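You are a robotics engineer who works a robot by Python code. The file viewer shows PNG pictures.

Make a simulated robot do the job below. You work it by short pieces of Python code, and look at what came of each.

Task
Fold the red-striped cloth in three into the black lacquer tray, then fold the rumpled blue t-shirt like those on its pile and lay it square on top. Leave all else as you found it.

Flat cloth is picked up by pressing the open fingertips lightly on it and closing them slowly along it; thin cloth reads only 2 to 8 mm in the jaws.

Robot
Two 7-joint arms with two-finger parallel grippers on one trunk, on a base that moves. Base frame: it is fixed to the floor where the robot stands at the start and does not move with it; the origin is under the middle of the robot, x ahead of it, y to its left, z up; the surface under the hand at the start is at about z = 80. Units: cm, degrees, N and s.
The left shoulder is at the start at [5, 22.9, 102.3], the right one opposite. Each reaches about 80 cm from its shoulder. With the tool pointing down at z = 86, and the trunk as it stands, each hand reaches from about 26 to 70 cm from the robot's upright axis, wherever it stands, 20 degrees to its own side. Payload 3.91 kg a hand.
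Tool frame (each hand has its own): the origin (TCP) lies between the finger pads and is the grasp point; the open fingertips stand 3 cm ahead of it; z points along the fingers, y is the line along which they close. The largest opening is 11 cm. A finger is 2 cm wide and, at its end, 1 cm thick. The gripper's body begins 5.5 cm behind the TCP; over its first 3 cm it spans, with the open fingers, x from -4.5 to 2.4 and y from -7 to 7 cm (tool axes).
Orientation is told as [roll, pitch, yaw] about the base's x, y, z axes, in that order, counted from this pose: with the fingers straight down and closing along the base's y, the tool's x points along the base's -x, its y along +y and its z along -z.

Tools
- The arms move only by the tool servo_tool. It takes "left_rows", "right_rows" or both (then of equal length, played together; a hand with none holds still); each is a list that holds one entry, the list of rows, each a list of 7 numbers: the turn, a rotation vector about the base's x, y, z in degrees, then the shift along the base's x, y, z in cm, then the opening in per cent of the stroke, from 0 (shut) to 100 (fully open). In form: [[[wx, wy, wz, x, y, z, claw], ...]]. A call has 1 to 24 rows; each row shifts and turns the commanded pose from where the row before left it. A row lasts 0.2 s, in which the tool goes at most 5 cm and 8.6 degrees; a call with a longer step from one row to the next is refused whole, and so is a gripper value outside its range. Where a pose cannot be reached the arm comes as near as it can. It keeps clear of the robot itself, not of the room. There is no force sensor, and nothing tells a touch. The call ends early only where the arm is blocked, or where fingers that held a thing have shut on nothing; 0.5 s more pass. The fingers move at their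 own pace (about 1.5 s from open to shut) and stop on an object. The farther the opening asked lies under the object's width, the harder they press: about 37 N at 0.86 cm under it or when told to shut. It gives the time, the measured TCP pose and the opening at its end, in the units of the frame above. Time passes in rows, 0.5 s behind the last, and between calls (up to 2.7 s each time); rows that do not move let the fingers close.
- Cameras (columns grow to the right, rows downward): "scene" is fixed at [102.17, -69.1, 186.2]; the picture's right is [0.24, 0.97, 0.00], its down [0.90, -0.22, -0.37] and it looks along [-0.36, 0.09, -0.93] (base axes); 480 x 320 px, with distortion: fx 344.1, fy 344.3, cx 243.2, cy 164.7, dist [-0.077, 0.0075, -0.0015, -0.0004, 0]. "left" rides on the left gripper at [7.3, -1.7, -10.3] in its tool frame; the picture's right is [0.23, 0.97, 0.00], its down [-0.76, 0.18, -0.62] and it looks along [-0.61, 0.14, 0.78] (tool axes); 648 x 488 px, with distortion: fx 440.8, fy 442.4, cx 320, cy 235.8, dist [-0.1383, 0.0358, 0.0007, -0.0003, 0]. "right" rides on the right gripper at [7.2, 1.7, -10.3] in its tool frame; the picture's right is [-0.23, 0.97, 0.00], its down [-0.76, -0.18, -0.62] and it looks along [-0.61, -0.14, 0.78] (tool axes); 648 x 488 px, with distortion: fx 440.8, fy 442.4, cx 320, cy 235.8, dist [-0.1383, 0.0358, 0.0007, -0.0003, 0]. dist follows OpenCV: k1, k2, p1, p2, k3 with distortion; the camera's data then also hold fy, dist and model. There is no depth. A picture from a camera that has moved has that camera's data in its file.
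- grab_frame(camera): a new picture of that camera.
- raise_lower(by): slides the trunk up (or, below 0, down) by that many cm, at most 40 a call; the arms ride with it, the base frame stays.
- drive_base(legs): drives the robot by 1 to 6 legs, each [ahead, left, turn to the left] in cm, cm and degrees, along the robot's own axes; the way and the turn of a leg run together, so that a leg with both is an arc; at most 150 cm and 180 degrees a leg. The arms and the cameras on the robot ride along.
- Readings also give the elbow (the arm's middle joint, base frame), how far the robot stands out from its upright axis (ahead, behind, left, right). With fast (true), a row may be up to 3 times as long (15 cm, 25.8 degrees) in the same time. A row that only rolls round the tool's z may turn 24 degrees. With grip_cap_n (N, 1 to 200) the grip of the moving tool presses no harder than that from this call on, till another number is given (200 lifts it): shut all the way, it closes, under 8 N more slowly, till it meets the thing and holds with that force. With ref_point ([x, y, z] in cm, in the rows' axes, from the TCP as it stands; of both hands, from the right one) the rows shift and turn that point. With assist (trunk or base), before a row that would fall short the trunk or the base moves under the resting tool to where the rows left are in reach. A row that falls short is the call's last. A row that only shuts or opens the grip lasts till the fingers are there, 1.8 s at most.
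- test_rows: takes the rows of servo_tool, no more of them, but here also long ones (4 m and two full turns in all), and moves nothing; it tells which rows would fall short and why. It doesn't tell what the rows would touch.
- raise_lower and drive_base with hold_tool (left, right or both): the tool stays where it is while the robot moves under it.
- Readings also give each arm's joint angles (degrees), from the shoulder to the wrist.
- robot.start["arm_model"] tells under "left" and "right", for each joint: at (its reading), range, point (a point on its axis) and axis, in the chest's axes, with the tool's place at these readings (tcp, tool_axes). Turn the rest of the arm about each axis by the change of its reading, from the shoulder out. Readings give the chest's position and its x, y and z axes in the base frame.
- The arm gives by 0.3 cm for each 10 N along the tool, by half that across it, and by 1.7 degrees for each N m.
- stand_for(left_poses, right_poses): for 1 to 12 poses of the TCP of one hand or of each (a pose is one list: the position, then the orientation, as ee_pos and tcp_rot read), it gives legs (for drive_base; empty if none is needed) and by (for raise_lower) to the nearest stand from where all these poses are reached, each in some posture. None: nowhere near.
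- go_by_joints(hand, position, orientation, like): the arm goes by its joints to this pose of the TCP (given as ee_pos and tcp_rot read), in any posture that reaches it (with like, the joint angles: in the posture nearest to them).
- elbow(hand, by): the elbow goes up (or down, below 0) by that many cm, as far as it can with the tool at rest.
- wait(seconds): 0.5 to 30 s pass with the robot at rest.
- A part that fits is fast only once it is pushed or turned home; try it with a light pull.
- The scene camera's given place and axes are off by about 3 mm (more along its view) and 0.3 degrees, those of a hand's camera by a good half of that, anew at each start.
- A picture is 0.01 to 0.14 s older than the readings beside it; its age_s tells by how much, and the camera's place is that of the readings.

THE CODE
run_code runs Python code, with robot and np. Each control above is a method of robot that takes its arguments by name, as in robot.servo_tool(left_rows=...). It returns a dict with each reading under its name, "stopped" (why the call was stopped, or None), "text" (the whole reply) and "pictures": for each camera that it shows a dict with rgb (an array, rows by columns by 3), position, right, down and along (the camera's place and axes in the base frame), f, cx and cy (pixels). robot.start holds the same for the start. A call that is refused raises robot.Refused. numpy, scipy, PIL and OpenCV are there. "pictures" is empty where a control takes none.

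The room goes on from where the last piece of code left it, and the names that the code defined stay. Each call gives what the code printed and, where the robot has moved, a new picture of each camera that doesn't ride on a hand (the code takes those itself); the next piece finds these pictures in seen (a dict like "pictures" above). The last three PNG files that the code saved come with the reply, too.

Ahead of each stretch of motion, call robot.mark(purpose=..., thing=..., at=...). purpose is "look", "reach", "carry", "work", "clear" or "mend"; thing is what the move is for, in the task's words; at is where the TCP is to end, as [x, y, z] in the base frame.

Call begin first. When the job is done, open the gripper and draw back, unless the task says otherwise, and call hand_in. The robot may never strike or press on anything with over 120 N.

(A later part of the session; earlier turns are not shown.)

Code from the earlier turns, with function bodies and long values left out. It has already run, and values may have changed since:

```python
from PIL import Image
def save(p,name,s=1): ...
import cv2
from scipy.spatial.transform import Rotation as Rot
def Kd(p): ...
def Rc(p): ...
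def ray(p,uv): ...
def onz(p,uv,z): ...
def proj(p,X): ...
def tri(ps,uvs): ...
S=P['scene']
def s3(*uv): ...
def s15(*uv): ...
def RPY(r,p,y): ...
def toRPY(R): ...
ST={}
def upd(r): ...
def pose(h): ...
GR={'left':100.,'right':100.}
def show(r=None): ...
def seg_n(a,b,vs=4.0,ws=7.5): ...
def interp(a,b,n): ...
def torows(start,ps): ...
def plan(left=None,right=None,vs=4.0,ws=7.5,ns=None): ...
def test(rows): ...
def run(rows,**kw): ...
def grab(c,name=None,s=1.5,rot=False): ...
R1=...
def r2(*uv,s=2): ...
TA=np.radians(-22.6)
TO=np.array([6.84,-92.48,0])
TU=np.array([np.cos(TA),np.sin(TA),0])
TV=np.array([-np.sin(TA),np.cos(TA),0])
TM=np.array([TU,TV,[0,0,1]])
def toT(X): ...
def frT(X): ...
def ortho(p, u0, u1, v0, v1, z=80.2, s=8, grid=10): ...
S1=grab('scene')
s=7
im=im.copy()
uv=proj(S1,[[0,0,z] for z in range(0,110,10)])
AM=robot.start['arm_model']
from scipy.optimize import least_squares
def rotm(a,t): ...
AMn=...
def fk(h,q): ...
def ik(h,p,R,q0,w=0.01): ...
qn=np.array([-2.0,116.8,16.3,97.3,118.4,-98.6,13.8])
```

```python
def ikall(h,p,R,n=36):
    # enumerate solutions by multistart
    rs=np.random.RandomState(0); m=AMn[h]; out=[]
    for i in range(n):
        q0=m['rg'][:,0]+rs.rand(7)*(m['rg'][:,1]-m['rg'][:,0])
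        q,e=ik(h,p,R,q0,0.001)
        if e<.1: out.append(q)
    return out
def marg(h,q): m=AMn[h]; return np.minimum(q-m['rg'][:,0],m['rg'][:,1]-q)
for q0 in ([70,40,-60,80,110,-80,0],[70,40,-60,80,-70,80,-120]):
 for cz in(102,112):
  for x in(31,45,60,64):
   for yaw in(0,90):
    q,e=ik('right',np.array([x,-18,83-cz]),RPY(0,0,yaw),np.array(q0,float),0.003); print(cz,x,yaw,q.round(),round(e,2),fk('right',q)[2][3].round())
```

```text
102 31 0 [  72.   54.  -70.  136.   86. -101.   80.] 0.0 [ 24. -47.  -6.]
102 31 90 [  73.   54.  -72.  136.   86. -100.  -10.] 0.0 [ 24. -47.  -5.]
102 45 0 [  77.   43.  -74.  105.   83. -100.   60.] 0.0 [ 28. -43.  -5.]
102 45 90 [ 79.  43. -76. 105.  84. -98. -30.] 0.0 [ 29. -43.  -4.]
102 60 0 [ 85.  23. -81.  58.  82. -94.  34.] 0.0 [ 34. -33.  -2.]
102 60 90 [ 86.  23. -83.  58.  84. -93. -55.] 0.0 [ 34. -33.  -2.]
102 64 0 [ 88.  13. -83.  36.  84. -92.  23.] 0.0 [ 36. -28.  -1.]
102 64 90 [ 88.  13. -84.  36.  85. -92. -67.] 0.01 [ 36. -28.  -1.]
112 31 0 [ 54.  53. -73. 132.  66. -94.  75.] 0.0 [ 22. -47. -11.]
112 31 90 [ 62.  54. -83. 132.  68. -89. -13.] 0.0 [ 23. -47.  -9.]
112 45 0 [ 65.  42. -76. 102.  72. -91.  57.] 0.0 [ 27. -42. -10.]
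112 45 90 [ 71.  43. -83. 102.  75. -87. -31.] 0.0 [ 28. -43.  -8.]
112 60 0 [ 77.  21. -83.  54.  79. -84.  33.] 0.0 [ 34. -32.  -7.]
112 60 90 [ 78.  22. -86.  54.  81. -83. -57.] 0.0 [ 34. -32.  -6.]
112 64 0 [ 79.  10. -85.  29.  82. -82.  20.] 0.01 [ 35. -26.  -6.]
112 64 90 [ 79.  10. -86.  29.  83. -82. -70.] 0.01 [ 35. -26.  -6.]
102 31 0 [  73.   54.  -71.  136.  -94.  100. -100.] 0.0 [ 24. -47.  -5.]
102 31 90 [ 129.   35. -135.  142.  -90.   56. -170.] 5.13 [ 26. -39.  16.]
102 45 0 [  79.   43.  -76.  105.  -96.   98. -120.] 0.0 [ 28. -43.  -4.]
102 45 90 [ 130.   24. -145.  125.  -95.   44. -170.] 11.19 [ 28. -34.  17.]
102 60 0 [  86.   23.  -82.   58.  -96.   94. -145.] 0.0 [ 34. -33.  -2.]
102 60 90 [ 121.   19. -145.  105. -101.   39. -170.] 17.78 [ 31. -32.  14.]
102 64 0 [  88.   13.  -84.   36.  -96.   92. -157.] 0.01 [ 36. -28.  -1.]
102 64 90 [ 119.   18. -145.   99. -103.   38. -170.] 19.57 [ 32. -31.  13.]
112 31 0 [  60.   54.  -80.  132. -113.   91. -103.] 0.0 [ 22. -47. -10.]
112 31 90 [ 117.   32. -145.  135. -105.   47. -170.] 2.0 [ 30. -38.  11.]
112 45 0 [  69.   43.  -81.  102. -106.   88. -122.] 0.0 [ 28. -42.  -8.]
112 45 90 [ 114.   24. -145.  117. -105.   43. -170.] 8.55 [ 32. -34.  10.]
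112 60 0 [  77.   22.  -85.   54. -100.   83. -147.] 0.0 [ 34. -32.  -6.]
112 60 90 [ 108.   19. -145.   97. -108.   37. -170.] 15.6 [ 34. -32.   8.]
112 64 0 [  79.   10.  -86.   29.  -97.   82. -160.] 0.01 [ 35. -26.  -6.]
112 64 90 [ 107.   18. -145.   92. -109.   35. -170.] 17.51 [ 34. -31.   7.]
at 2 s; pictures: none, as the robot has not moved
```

```python
QG=np.array([95,42,-88,105,85,-85,0.])
def base():
    x,y,t=ST['robot x, y, heading']; return np.array([x,y,0.]),t
def Rz(d): return rotm([0,0,1],np.radians(d))
def tochest(p,R):
    c=np.array(ST['chest position']); A=np.array(ST['chest axes'])
    return A@(np.array(p)-c),A@R
def jpath(h,q1):
    q0=np.array(ST[h+'_joint angles'])
    for t in np.linspace(0,1,7):
        p,R,pts=fk(h,q0+(q1-q0)*t); print((p+[0,0,ST['chest position'][2]]).round(),pts[3].round())
pl,Rl=np.array([40,14,120.]),RPY(0,0,-120)
ql,e=ik('left',*tochest(pl,Rl),QG,0.003); print(ql,e); jpath('left',ql)
pr,Rr=np.array([40,-20,112.]),RPY(0,0,90)
qr,e=ik('right',*tochest(pr,Rr),QG,0.003); print(qr,e); jpath('right',qr)
robot.mark(purpose='reach',thing='red-striped cloth',at=list(pl))
try:
    r=upd(robot.go_by_joints(hand='left',position=[float(x) for x in pl],orientation=[0,0,-120],like=[float(x) for x in ql])); show()
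    L2=grab('left','l.png',2,True)
except robot.Refused as ex: print(ex)
```

```text
[ 145.8    24.62 -105.99   72.76  136.35 -113.    -69.39] 0.00796571872084333
[ 44.   4. 130.] [20. 27. 27.]
[ 40.  -8. 133.] [21. 28. 26.]
[ 39. -11. 144.] [21. 29. 26.]
[ 47.  -4. 151.] [21. 31. 25.]
[ 56.   6. 144.] [21. 32. 25.]
[ 53.  11. 128.] [22. 33. 24.]
[ 40.  14. 120.] [22. 34. 24.]
[ 130.7    41.19  -91.83   91.67  123.05 -113.    -33.12] 0.002935563773731259
[ 38. -47. 130.] [  5. -44.  23.]
[ 32. -57. 122.] [ -0. -50.  15.]
[ 33. -57. 112.] [  1. -53.   6.]
[ 38. -50. 106.] [  8. -54.   1.]
[ 42. -38. 106.] [ 16. -52.   1.]
[ 43. -27. 109.] [ 22. -48.   7.]
[ 40. -20. 112.] [ 24. -42.  16.]
stopped None | time 8.7 | left_ee_pos [39.95, 13.96, 119.96] | left_tcp_rot [0.1, 0.1, -120.1] | left_opening 10.99 | left_joint angles [142.5, 25.3, -100.3, 73.0, 133.1, -115.1, -66.9] | left_elbow [22.9, 34.39, 125.0] | right_ee_pos [38.01, -47.03, 130.02] | right_tcp_rot [-0.1, -38.2, -19.9] | right_opening 10.99 | right_joint angles [5.4, 134.9, 29.1, 70.8, 116.3, -94.1, 20.4] | right_elbow [4.61, -44.2, 124.91] | robot x, y, heading [0.03, -0.07, -0.1] | trunk travel left (down, up) [-24.3, 26.0] | stands out [47.0, 30.0, 41.0, 54.0] |
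at 9 s; pictures: scene, l.png
```

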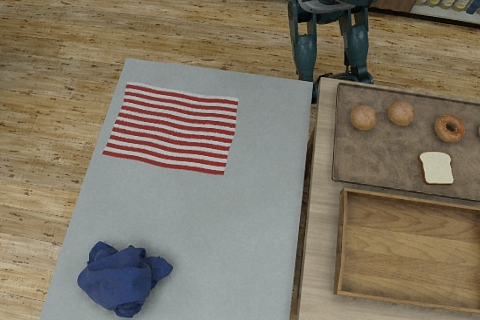

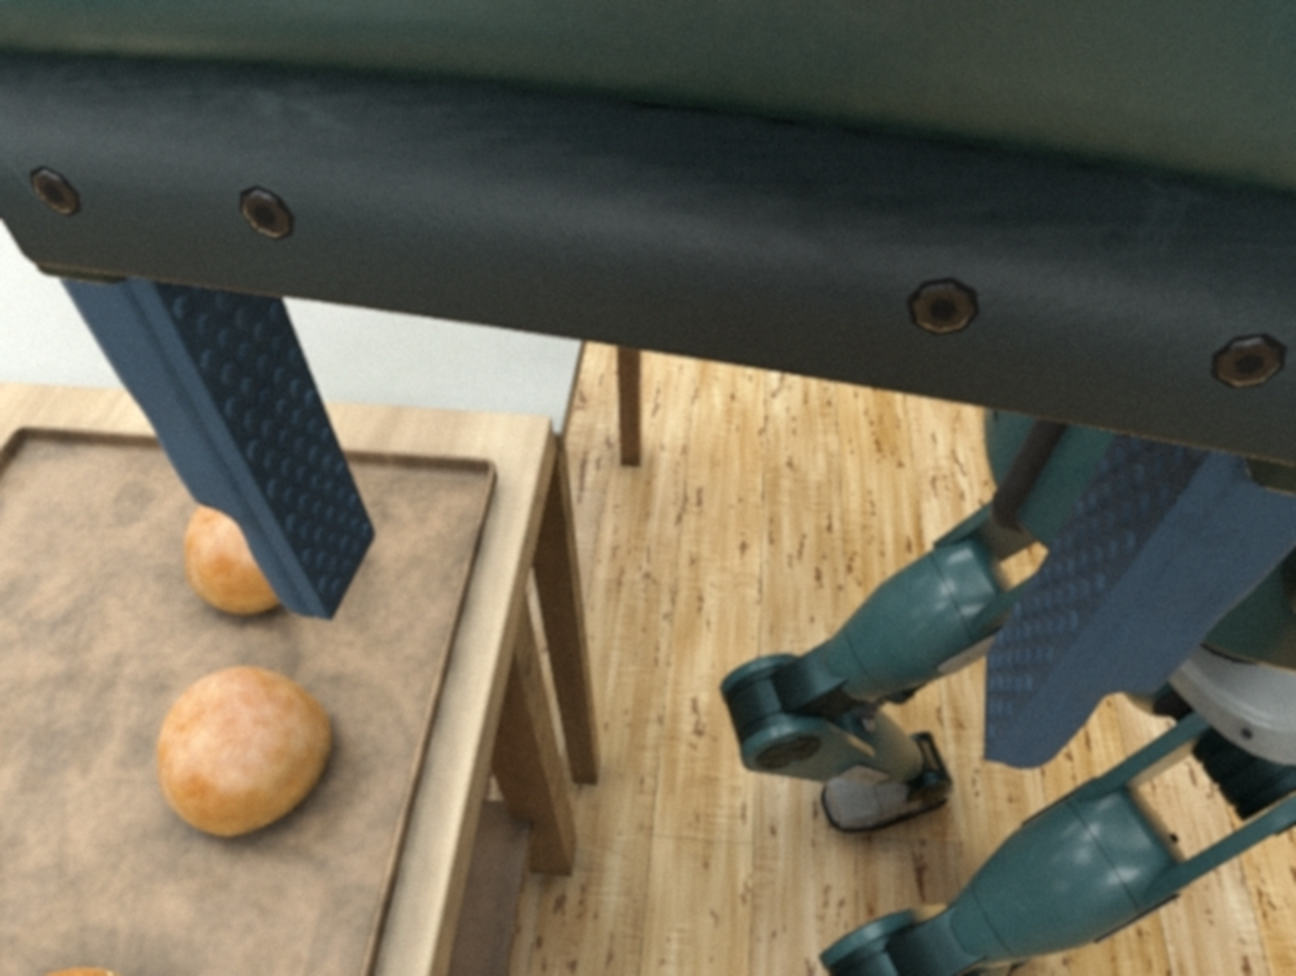

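```python
robot.mark(purpose='reach',thing='red-striped cloth',at=[42,-20,106])
qr,e=ik('right',*tochest([42,-20,106],RPY(0,0,90)),QG,0.003); print(qr,e)
r=upd(robot.go_by_joints(hand='right',position=[42,-20,106],orientation=[0,0,90],like=[float(x) for x in qr])); show()
def leg_to(uv,hd,frm=None):
    # arc leg to table place uv with heading hd (table axes)
    b,t=frm if frm is not None else base()
    tg=frT([uv[0],uv[1],0]); th=(hd+np.degrees(TA)-t+180)%360-180
    d=Rz(-t)@(tg-b); a=np.radians(th)
    k=1 if abs(a)<1e-4 else (a/2)/np.sin(a/2)
    w=Rz(-th/2)@d*k
    return [float(w[0]),float(w[1]),float(th)],(tg,t+th)
def where(): b,t=base(); return toT(b)[:2],round(t-np.degrees(TA),1)
lg,_=leg_to((-42,25),0); print(lg)
t0=ST['time']
robot.mark(purpose='reach',thing='red-striped cloth',at=[float(x) for x in frT([0,5,106])])
r=upd(robot.drive_base(legs=[lg])); print(r['text']); print(where(),ST['time']-t0)
```

```text
[ 114.63   43.14  -80.62   96.73  112.51 -113.    -30.25] 0.0015050229186598333
stopped None | time 13.1 | left_ee_pos [39.98, 13.98, 120.03] | left_tcp_rot [0.1, 0.1, -120.2] | left_opening 10.99 | left_joint angles [142.7, 25.2, -100.6, 72.8, 133.3, -115.1, -67.2] | left_elbow [22.8, 34.31, 125.01] | right_ee_pos [42.02, -19.99, 105.99] | right_tcp_rot [-0.1, -0.1, 90.1] | right_opening 10.99 | right_joint angles [116.6, 43.4, -83.3, 96.8, 113.5, -111.5, -31.0] | right_elbow [26.31, -42.81, 113.21] | robot x, y, heading [0.03, -0.07, -0.1] | trunk travel left (down, up) [-24.3, 26.0] | stands out [49.0, 30.0, 41.0, 49.0] | 
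[-11.526369312587072, -56.91411721600558, -22.5]
time: 18.7
left_ee_pos: [19.57, -56.13, 119.99]
left_tcp_rot: [0.1, 0.1, -143.4]
left_opening: 10.99
left_joint angles: [142.7, 25.2, -100.6, 72.8, 133.2, -115.1, -67.2]
left_elbow: [11.81, -30.69, 124.98]
right_ee_pos: [8.06, -88.19, 106.0]
right_tcp_rot: [0.0, -0.2, 66.8]
right_opening: 10.99
right_joint angles: [116.6, 43.4, -83.2, 96.7, 113.6, -111.5, -30.9]
right_elbow: [-15.42, -102.9, 113.2]
trunk travel left (down, up): [-24.3, 26.0]
robot x, y, heading: [-22.81, -53.14, -23.1]
stands out: [49.0, 30.0, 41.0, 49.0]
chest position: [-22.68, -53.28, 102.27]
chest axes: [[0.9192, -0.3938, -0.0001], [0.3938, 0.9192, -0.0003], [0.0002, 0.0002, 1.0]]
(array([-42.49,  24.92]), np.float64(-0.5)) 5.6
at 19 s; pictures: scene
```

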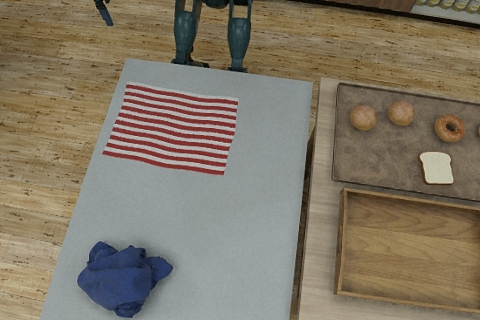

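```python
S2=grab('scene'); L3=grab('left','l.png',2,True); R3=grab('right','r.png',2,True)
print('foot',onz(L2,r2((822,805),(835,832),(950,790)),2))
print('legs',toT(onz(L2,r2((622,465),(640,465),(598,783),(575,783),(574,875)),0)))
for z in(30,35,40,45,50): print(z,'knee',onz(L2,r2((725,690),(790,745),(825,965)),z).tolist())
im=S2['rgb'][0:100,140:290].copy(); s=8
im=cv2.resize(im,None,fx=s,fy=s,interpolation=cv2.INTER_CUBIC)
Image.fromarray((255*(im/255.)**0.6).astype('u1')).save('a.png')
```

```text
foot [[  5.12 -14.54   2.  ]
 [  4.89 -10.16   2.  ]
 [-14.4  -10.52   2.  ]]
legs [[ 6.31  6.45  0.  ]
 [ 2.8   6.1   0.  ]
 [ 2.28 70.27  0.  ]
 [ 5.77 70.64  0.  ]
 [ 3.88 84.45  0.  ]]
30 knee [[19.037619306397175, -24.132273820783418, 30.0], [13.984757174719324, -14.857829915624436, 30.0], [19.68987109872435, 9.676691137406761, 30.0]]
35 knee [[20.187558535544046, -21.879369423814545, 35.0], [15.386533631322227, -13.067168536257192, 35.0], [20.807301765653957, 10.244539465885293, 35.0]]
40 knee [[21.337497764690916, -19.62646502684568, 40.0], [16.788310087925133, -11.276507156889942, 40.0], [21.924732432583564, 10.812387794363822, 40.0]]
45 knee [[22.487436993837786, -17.373560629876806, 45.0], [18.190086544528036, -9.485845777522698, 45.0], [23.04216309951317, 11.380236122842353, 45.0]]
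50 knee [[23.637376222984663, -15.120656232907933, 50.0], [19.591863001130942, -7.6951843981554475, 50.0], [24.159593766442782, 11.948084451320884, 50.0]]
at 19 s; pictures: l.png, r.png, a.png
```

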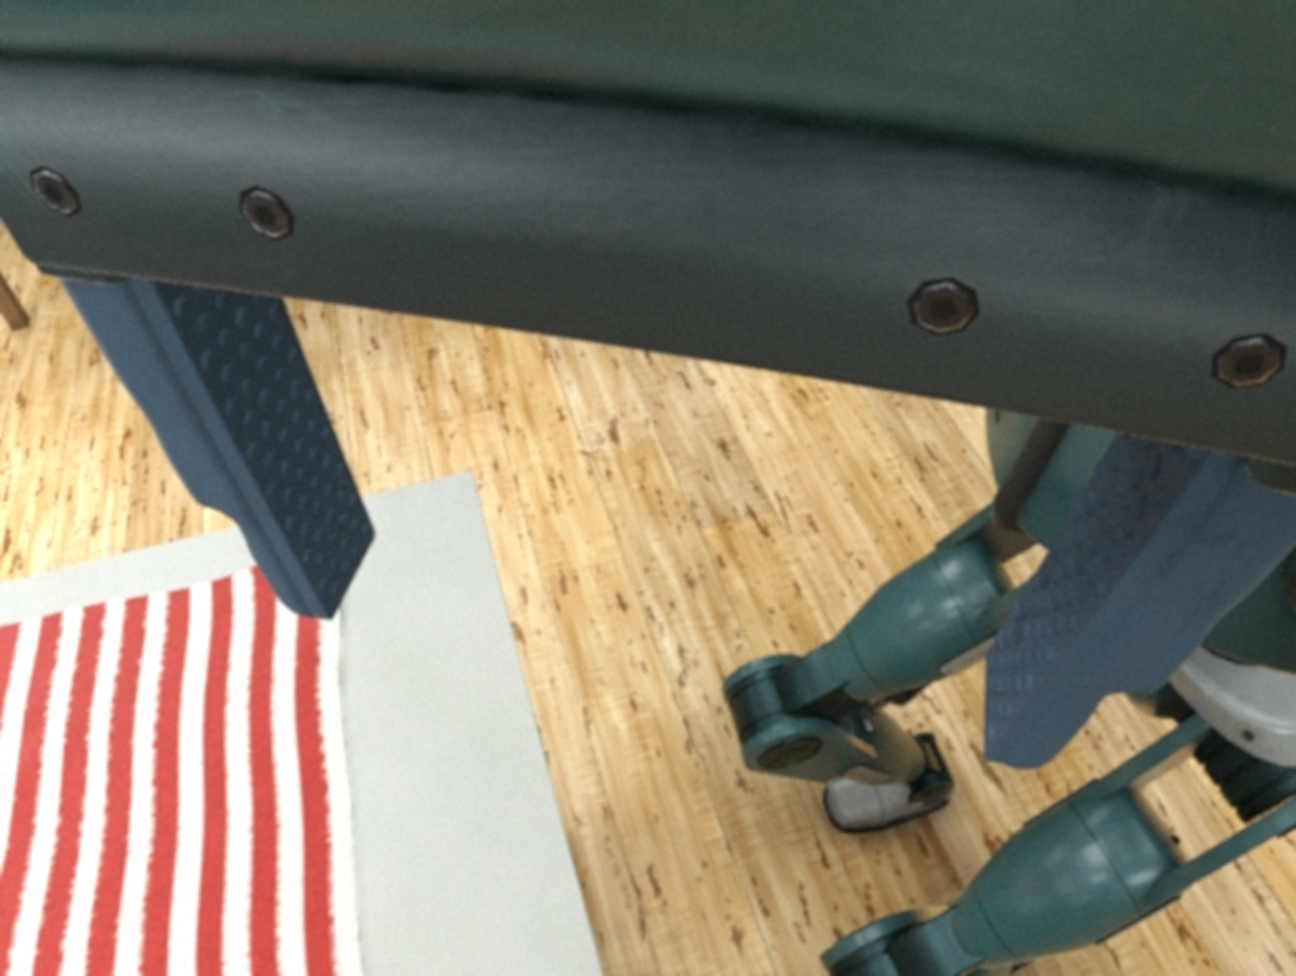

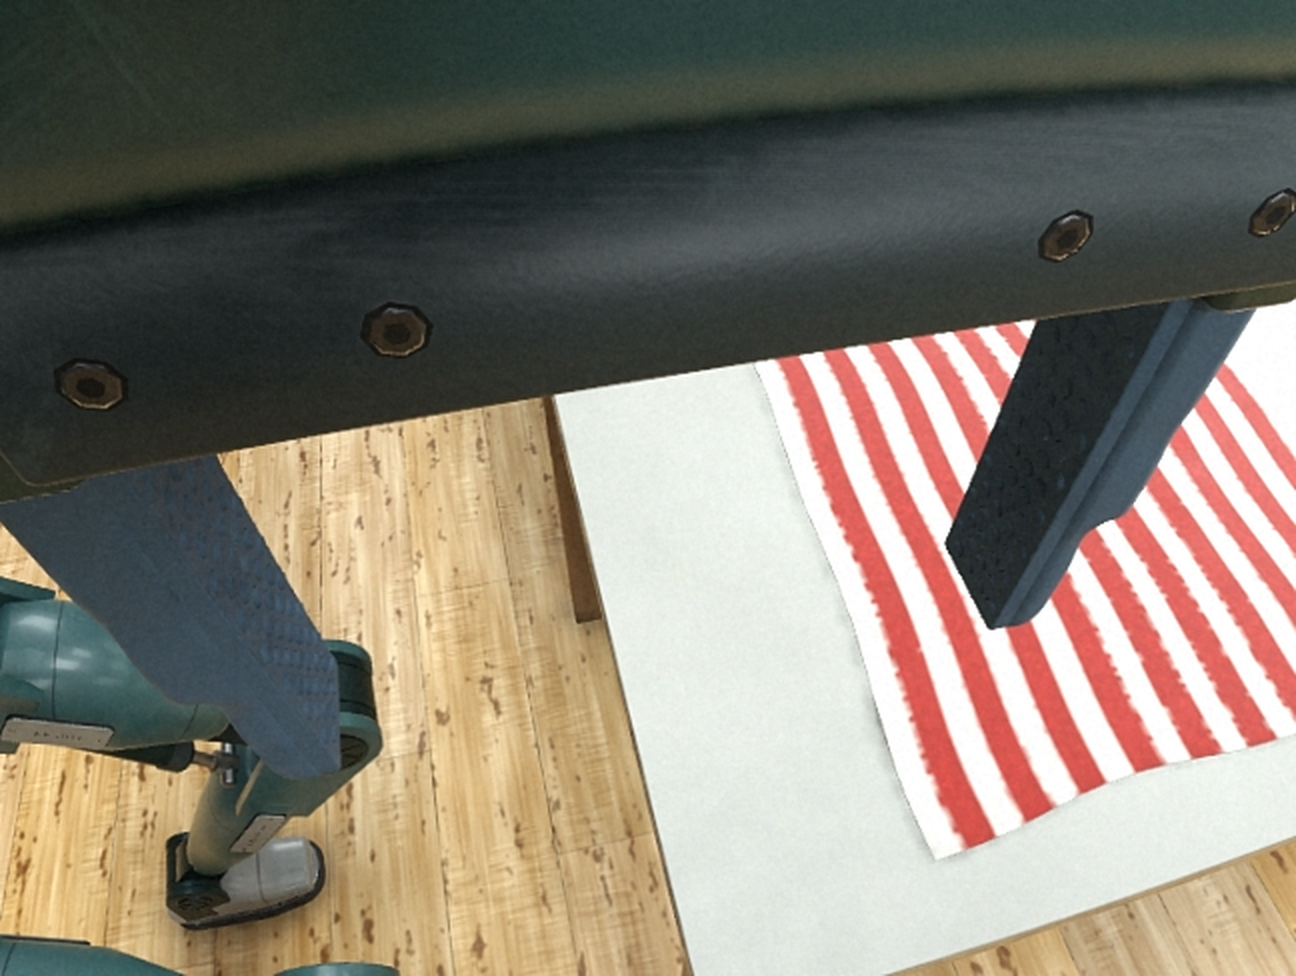

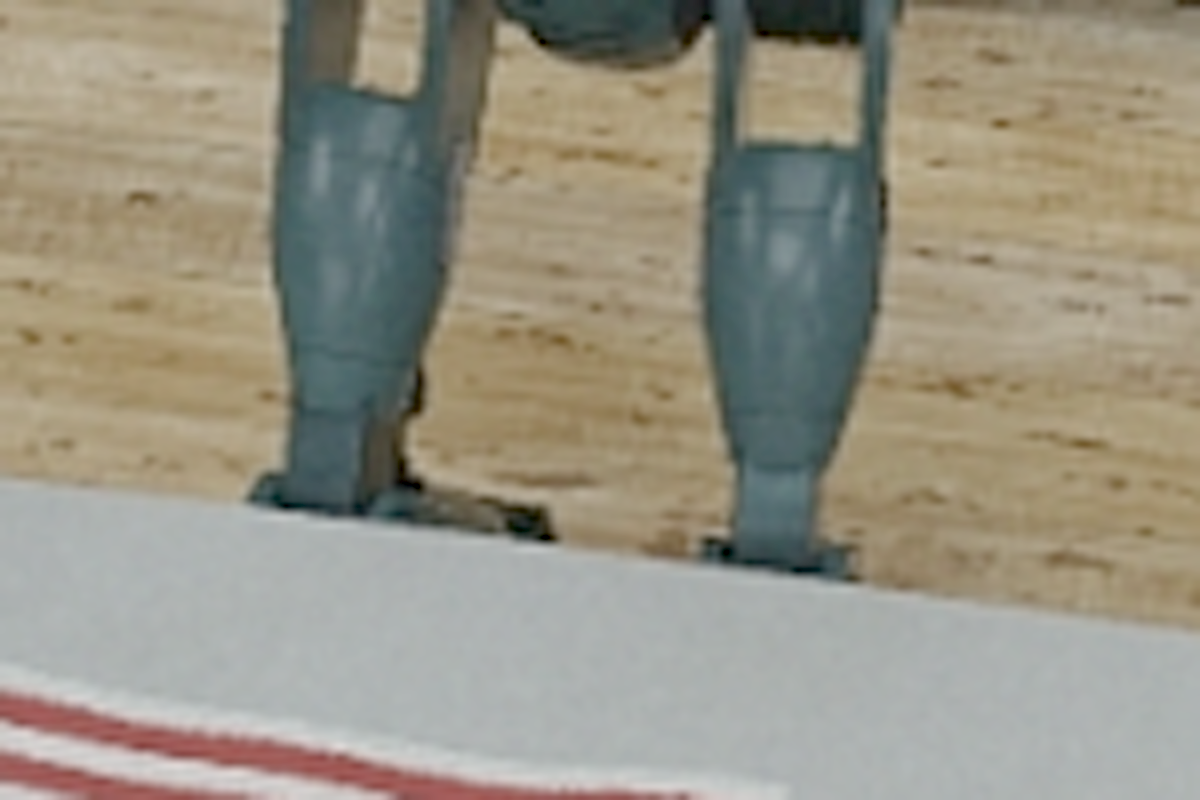

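```python
t0=S2t=robot.grab_frame(camera='scene').get('time'); print(t0)
lg,_=leg_to((-31.7,25),0); print(lg)
robot.mark(purpose='reach',thing='red-striped cloth',at=[float(x) for x in frT([10,5,106])])
r=upd(robot.drive_base(legs=[lg])); print(r['text']); print(where())
L4=grab('left'); R4=grab('right'); S4=grab('scene')
Image.fromarray(np.hstack([ortho(p,-5,48,-3,52,z=80.15,s=9,grid=5) for p in(L4,R4,S4)])).save('a.png')
```

```text
None
[10.79096403513768, 0.12235209273625651, 0.5]
time: 20.2
left_ee_pos: [29.54, -59.93, 120.0]
left_tcp_rot: [0.1, 0.1, -142.9]
left_opening: 10.99
left_joint angles: [142.7, 25.2, -100.6, 72.8, 133.3, -115.1, -67.2]
left_elbow: [21.51, -34.5, 125.01]
right_ee_pos: [18.3, -92.06, 105.97]
right_tcp_rot: [0.0, -0.2, 67.3]
right_opening: 10.99
right_joint angles: [116.6, 43.4, -83.2, 96.7, 113.6, -111.6, -30.9]
right_elbow: [-5.11, -106.9, 113.22]
trunk travel left (down, up): [-24.3, 26.0]
robot x, y, heading: [-13.02, -57.16, -22.9]
stands out: [49.0, 30.0, 41.0, 49.0]
chest position: [-12.75, -57.37, 102.27]
chest axes: [[0.9224, -0.3863, -0.0004], [0.3863, 0.9224, 0.0], [0.0004, -0.0002, 1.0]]
(array([-31.91,  24.98]), np.float64(-0.3))
at 20 s; pictures: scene, a.png
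```

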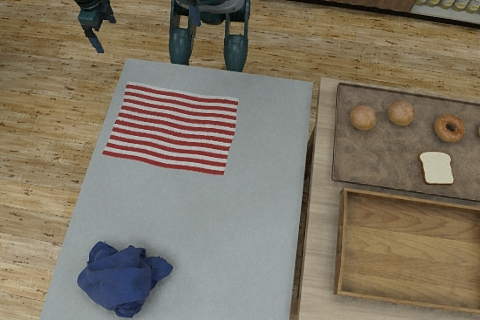

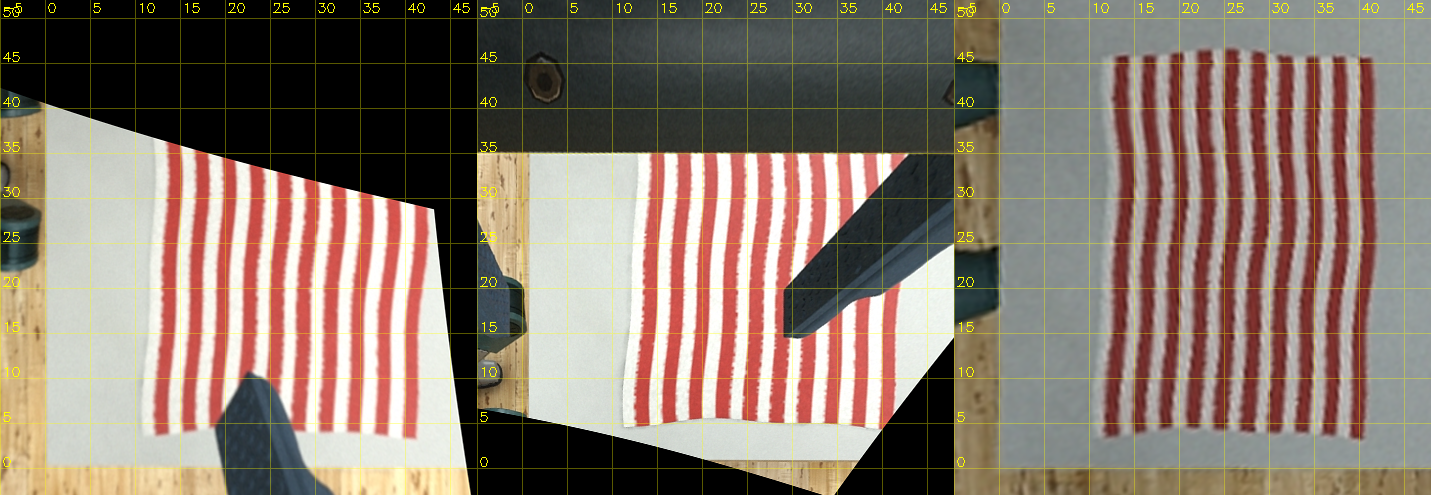

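```python
def T(u,v,z): return frT([u,v,z])
def RT(r,p,y): return TM.T@RPY(r,p,y)
def tpose(h):
    p,R=pose_m(h); return toT(p),toRPY(TM@R)
def pose_m(h): return np.array(ST[h+'_ee_pos'],float),RPY(*ST[h+'_tcp_rot'])
CMD={}
def sync():
    for h in('left','right'): CMD[h]=pose_m(h)
def pose(h): return CMD[h]
sync()
def run(rows,**kw):
    n=len(next(iter(rows.values())))
    nc=int(np.ceil(n/24)); k=int(np.ceil(n/nc))
    for i in range(0,n,k):
        r=robot.servo_tool(**{h+'_rows':[v[i:i+k]] for h,v in rows.items()},**kw); upd(r)
        for h,v in rows.items():
            p,R=CMD[h]
            for x in v[i:i+k]: p=p+np.array(x[3:6]); R=Rot.from_rotvec(np.radians(x[:3])).as_matrix()@R
            CMD[h]=(p,R); GR[h]=v[min(i+k,n)-1][6]
        if r['stopped']: print('STOPPED',r['text']); sync(); break
    return r
def st():
    for h in('left','right'):
        p,o=tpose(h); print(h,'T',p,o.round(1),'open',ST[h+'_opening'],'cmd-meas',toT(CMD[h][0])-p,'q',np.round(ST[h+'_joint angles']))
    print('t',ST['time'],'base',where(),'chest z',ST['chest position'][2])
def mark(p,t,at): robot.mark(purpose=p,thing=t,at=[round(float(x),1) for x in at])
def go(left=None,right=None,check=True,kw={},**k):
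    rows=plan(left=left,right=right,**k)
    if check:
        t=test(rows)
        if 'every row' not in t['text']: raise Exception('not reachable')
    r=run(rows,**kw); st(); return r
def oc(cm): return cm/11*100
mark('reach','red-striped cloth',T(13,7.5,83))
go(left=[(T(13.6,42,86.5),RT(0,0,-90),oc(4.4))],right=[(T(13.3,7.9,86.5),RT(0,0,90),oc(4.4))])
L5=grab('left','l.png',2,True); R5=grab('right','r.png',2,True)
```

```text
9 rows: every row is in reach
left T [13.65 42.02 86.47] [ -0.1   0.1 -90.2] open 4.44 cmd-meas [-0.05 -0.02  0.03] q [ 119.   37. -122.  104.  110.  -73.  -33.]
right T [13.28  7.99 86.53] [ 0.2  0.1 90.1] open 4.44 cmd-meas [ 0.02 -0.09 -0.03] q [100.  42. -97. 104.  98. -88. -28.]
t 22.5 base (array([-31.86,  24.97]), np.float64(-0.3)) chest z 102.23
at 23 s; pictures: scene, l.png, r.png
```

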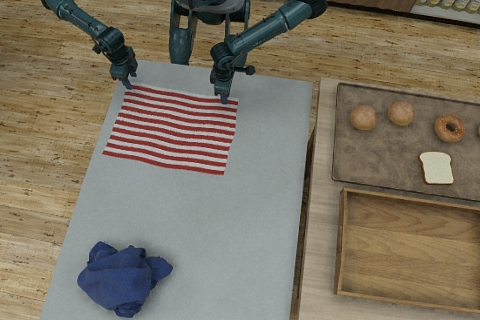

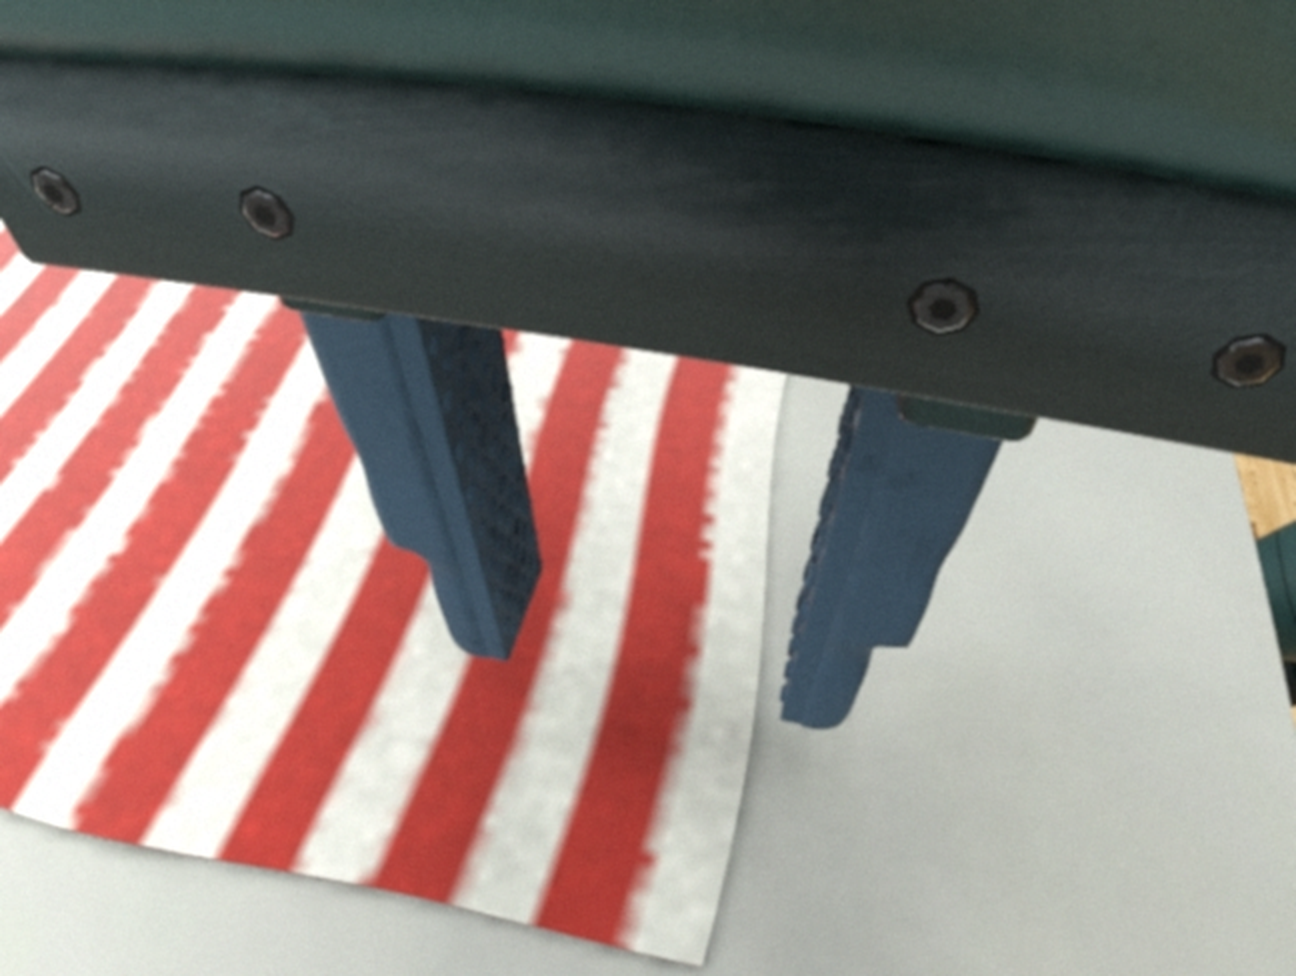

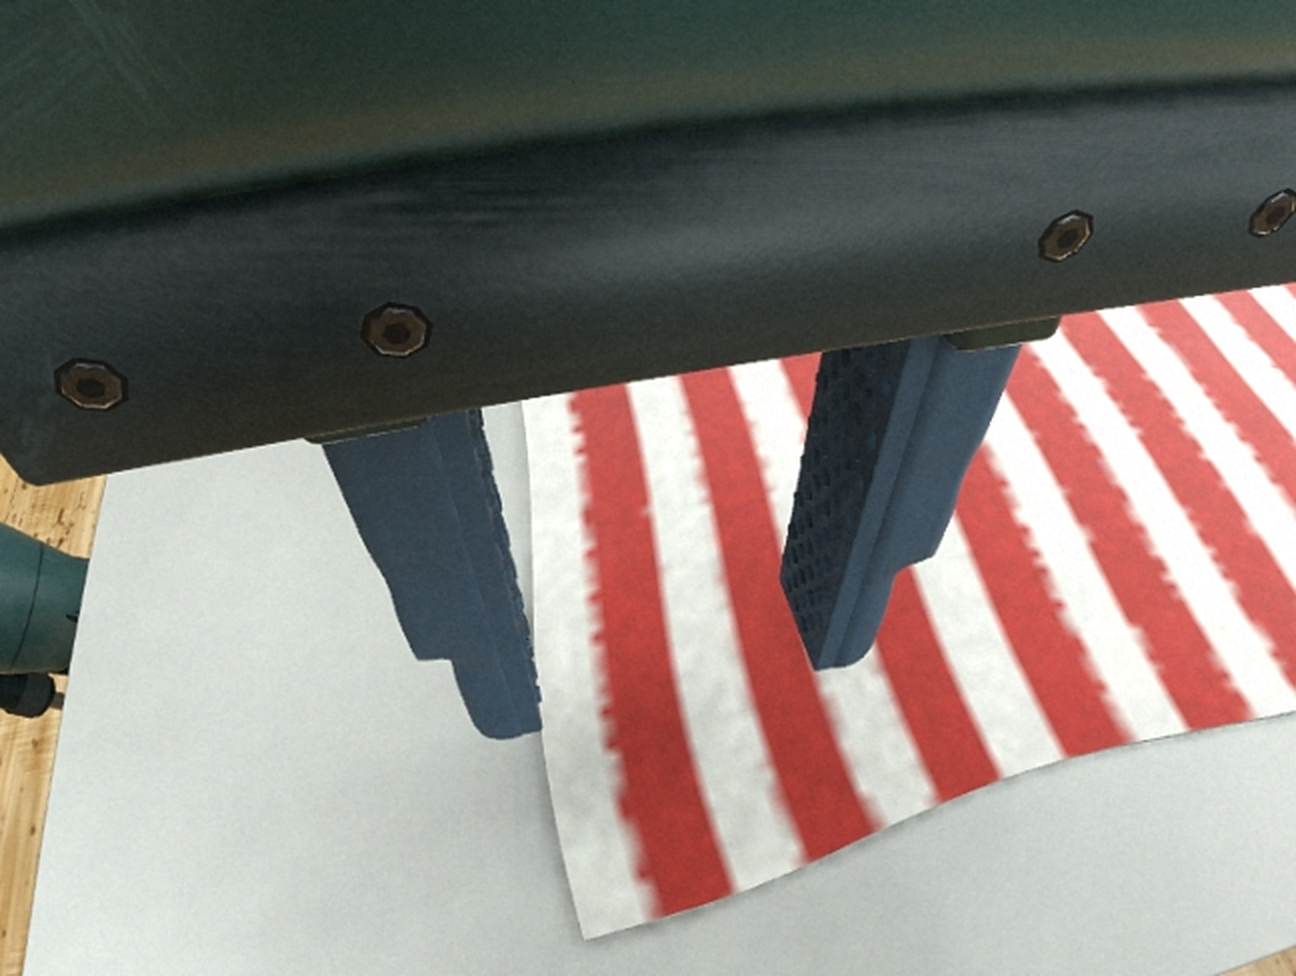

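```python
print('L edge',toT(onz(L5,r2((704,965),(755,720),(770,520),(785,380)),80.2)))
print('R edge',toT(onz(R5,r2((584,939),(545,740),(532,560),(522,402)),80.2)))
print('L tips',toT(onz(L5,r2((510,660),(541,572),(783,720)),83.47)))
print('R tips',toT(onz(R5,r2((815,670),(780,580),(542,730)),83.53)))
X,e=tri([R3,R5],[r2((936,860)),r2((584,939))]); print(toT(X),e)
Image.fromarray(np.hstack([ortho(L5,5,25,32,50,z=80.2,s=30,grid=2),ortho(R5,5,25,0,18,z=80.2,s=30,grid=2)])).save('a.png')
```

```text
L edge [[11.73 46.23 80.2 ]
 [11.63 41.39 80.2 ]
 [12.09 36.25 80.2 ]
 [12.37 31.39 80.2 ]]
R edge [[11.07  4.46 80.2 ]
 [11.01  8.39 80.2 ]
 [11.4  12.8  80.2 ]
 [11.85 17.92 80.2 ]]
L tips [[15.96 42.8  83.47]
 [15.98 40.94 83.47]
 [11.25 42.84 83.47]]
R tips [[15.77  7.1  83.53]
 [15.75  8.97 83.53]
 [11.11  7.08 83.53]]
[11.08  4.47 80.51] [0.07, 0.07]
at 23 s; pictures: a.png
```

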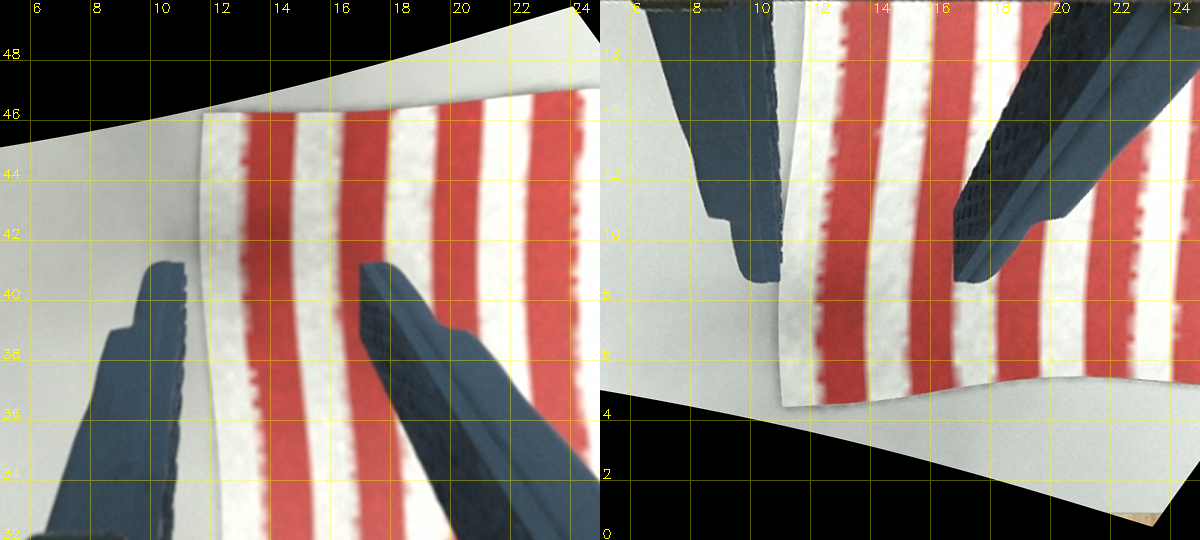

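```python
go(left=[(T(13.6,42.3,83.8),None),(T(13.6,42.3,83.0),None)],right=[(T(12.85,8.2,83.8),None),(T(12.85,8.2,83.0),None)],ns=[1,2])
def hands(crop=(180,90,480,330),s=2.2,name='h.png'):
    global LP,RP
    LP=grab('left');RP=grab('right');ims=[]
    for p in(LP,RP):
        im=Image.fromarray(p['rgb']).rotate(180)
        if crop: im=im.crop(crop)
        ims.append(np.array(im.resize((int(im.width*s),int(im.height*s)),Image.LANCZOS)))
    Image.fromarray(np.hstack(ims)).save(name)
hands((150,170,500,488),2)
```

```text
3 rows: every row is in reach
left T [13.65 42.3  83.49] [  0.4   0.1 -90.2] open 4.41 cmd-meas [-0.05  0.   -0.49] q [ 116.   38. -123.  105.  106.  -70.  -32.]
right T [12.77  8.28 83.06] [ 0.2  0.1 90.1] open 4.44 cmd-meas [ 0.08 -0.08 -0.06] q [ 97.  42. -99. 106.  94. -85. -27.]
t 23.5 base (array([-31.87,  24.98]), np.float64(-0.3)) chest z 102.25
at 24 s; pictures: scene, h.png
```

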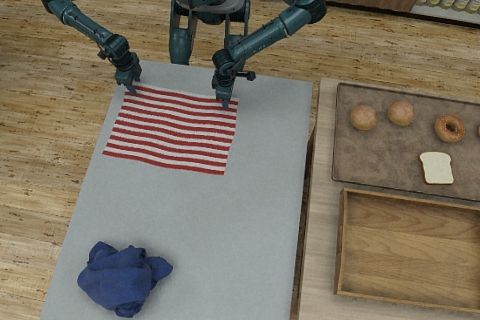

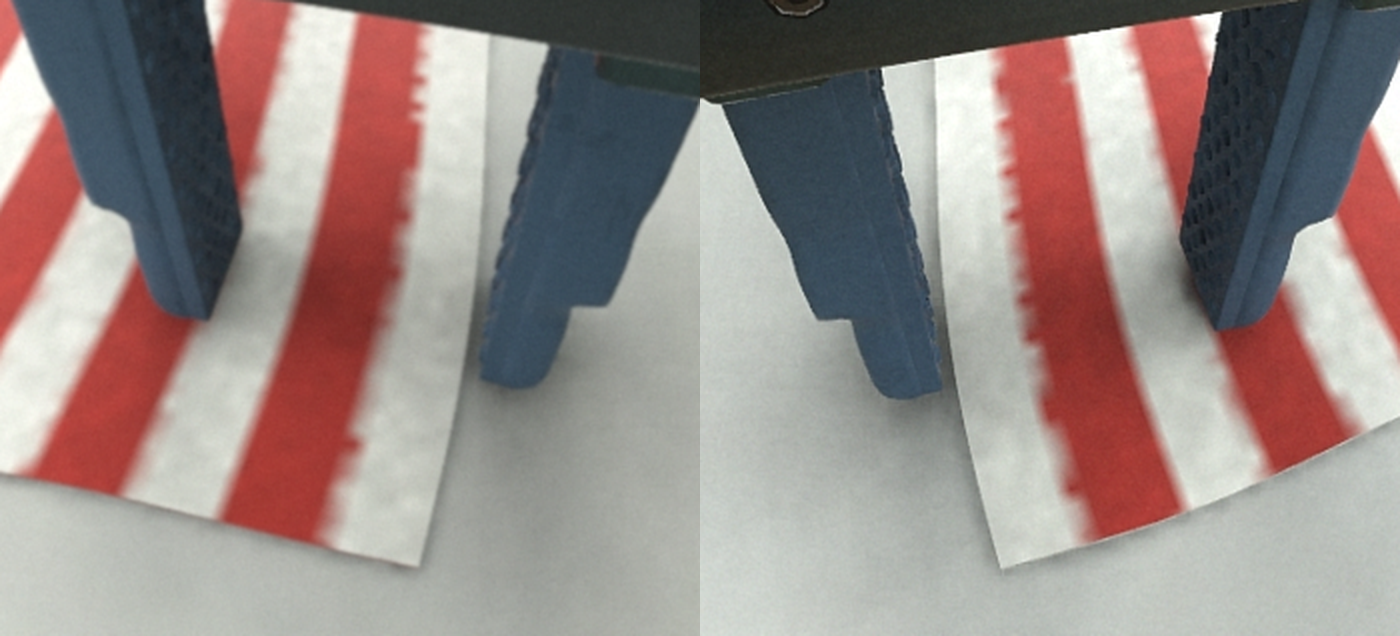

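```python
go(left=[(T(13.6,42.3,83.28),None),(None,None,0)],right=[(T(12.85,8.2,82.82),None),(None,None,0)],ns=[1,9],check=False)
hands((150,170,500,488),2)
```

```text
left T [13.62 42.27 83.5 ] [  0.2   0.  -90. ] open 0.23 cmd-meas [-0.02  0.03 -0.22] q [ 116.   37. -124.  105.  107.  -69.  -32.]
right T [12.84  8.26 82.97] [-0.1  0.1 90.2] open 0.23 cmd-meas [ 0.01 -0.06 -0.15] q [ 96.  42. -99. 106.  93. -85. -27.]
t 32.1 base (array([-31.86,  24.97]), np.float64(-0.3)) chest z 102.26
at 32 s; pictures: scene, h.png
```

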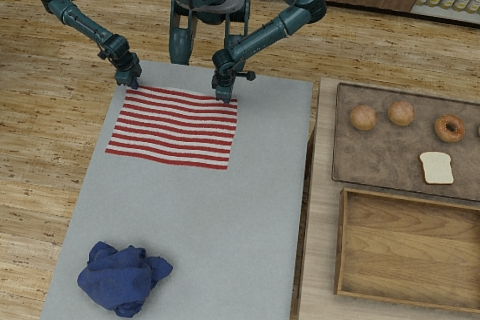

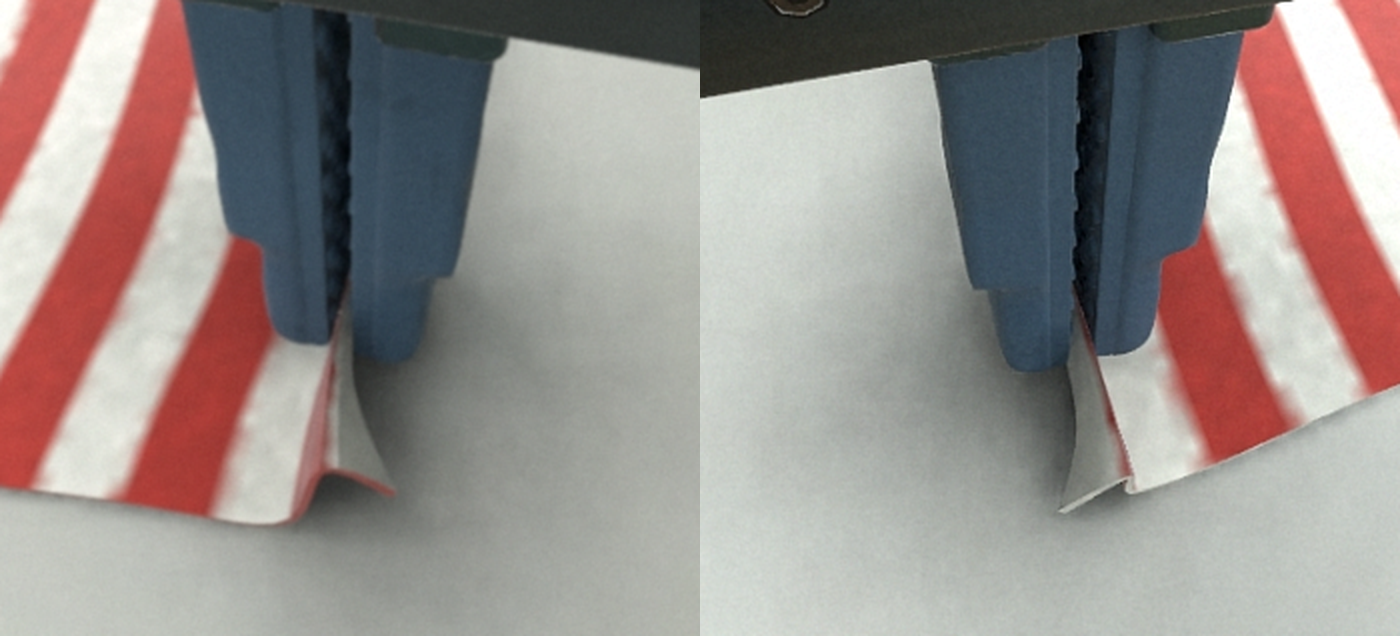

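```python
ZT={'left':80.5,'right':80.0}   # table height as each arm reckons it
def tip(h,u,v,hz,R,op=None):
    return (T(u,v,ZT[h]+hz)-3*R[:,2],R,op)
def tiltR(t,yaw): # t>0: fingers point to -u
    return TM.T@rotm([0,1,0],np.radians(t))@RPY(0,0,yaw)
path=[(10.5,1.2,0),(6.6,1.8,0),(8.0,4.2,3),(10.5,5.8,8),(13.3,6.2,14),(16,5.2,20),(18.2,3.2,26),(19.3,1.6,30)]
mark('work','red-striped cloth',T(20.8,8.2,84.2))
go(left=[tip('left',u+.2,42.3,z,tiltR(t,-90)) for u,z,t in path],right=[tip('right',u,8.2,z,tiltR(t,90)) for u,z,t in path],vs=2.0)
hands(None,1.1)
def top(name='a.png',box=(-5,48,-3,52),s=16,z=80.3,grid=5):
    global SP
    SP=grab('scene'); Image.fromarray(ortho(SP,*box,z=z,s=s,grid=grid)).save(name)
top()
```

```text
16 rows: every row is in reach
left T [21.03 42.31 84.78] [-29.8   0.2 -90. ] open 0.23 cmd-meas [-0.03 -0.01 -0.08] q [ 100.   16. -119.   48.  129. -104.  -62.]
right T [20.84  8.26 84.3 ] [30.  0. 90.] open 0.23 cmd-meas [-0.04 -0.06 -0.1 ] q [  92.   17.  -98.   48.  112. -111.  -57.]
t 35.8 base (array([-31.86,  24.97]), np.float64(-0.3)) chest z 102.25
at 36 s; pictures: scene, h.png, a.png
```

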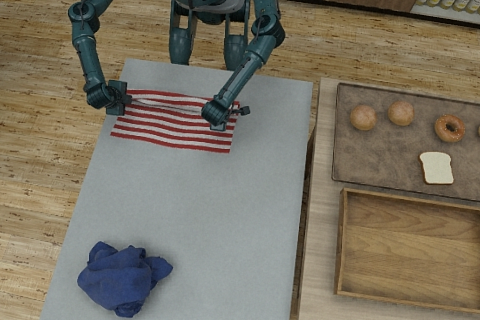

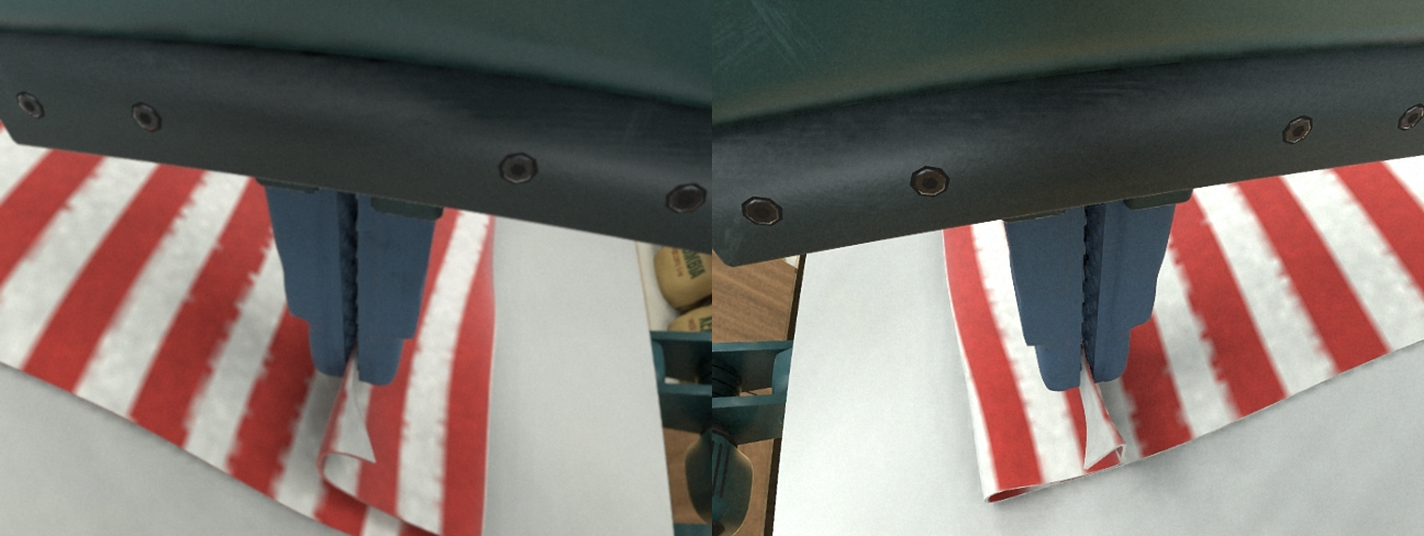

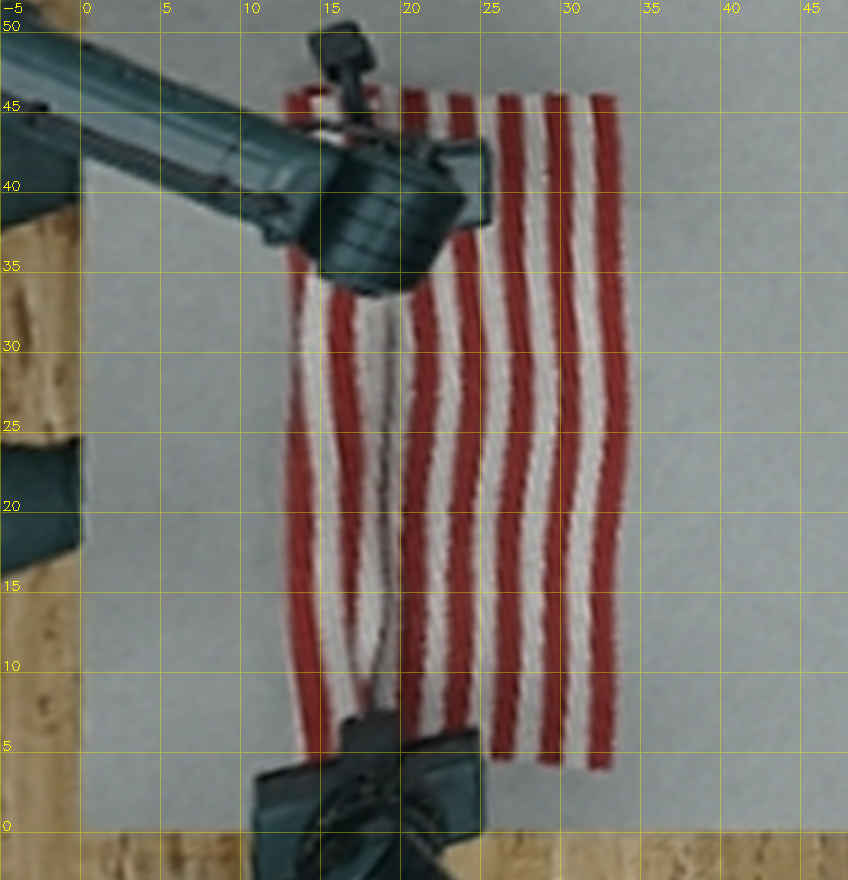

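```python
mark('clear','red-striped cloth',T(24,8.2,87))
go(left=[tip('left',19.9,42.3,1.4,tiltR(30,-90),oc(2.2)),tip('left',22.7,42.3,2.2,tiltR(24,-90),oc(3)),tip('left',25,42.3,4.5,tiltR(12,-90),oc(4.2))],
   right=[tip('right',19.7,8.2,1.4,tiltR(30,90),oc(2.2)),tip('right',22.5,8.2,2.2,tiltR(24,90),oc(3)),tip('right',24.8,8.2,4.5,tiltR(12,90),oc(4.2))],vs=1.5,ns=[3,3,2])
hands(None,1.1); top()
```

```text
9 rows: every row is in reach
left T [25.65 42.34 87.97] [-11.8   0.  -90. ] open 4.23 cmd-meas [-0.03 -0.04 -0.04] q [ 106.   17. -119.   52.  123.  -92.  -61.]
right T [25.47  8.23 87.55] [12.1  0.2 90.1] open 4.15 cmd-meas [-0.05 -0.03 -0.12] q [  98.   19.  -99.   52.  106. -100.  -57.]
t 38.6 base (array([-31.85,  24.98]), np.float64(-0.3)) chest z 102.35
at 39 s; pictures: scene, h.png, a.png
```

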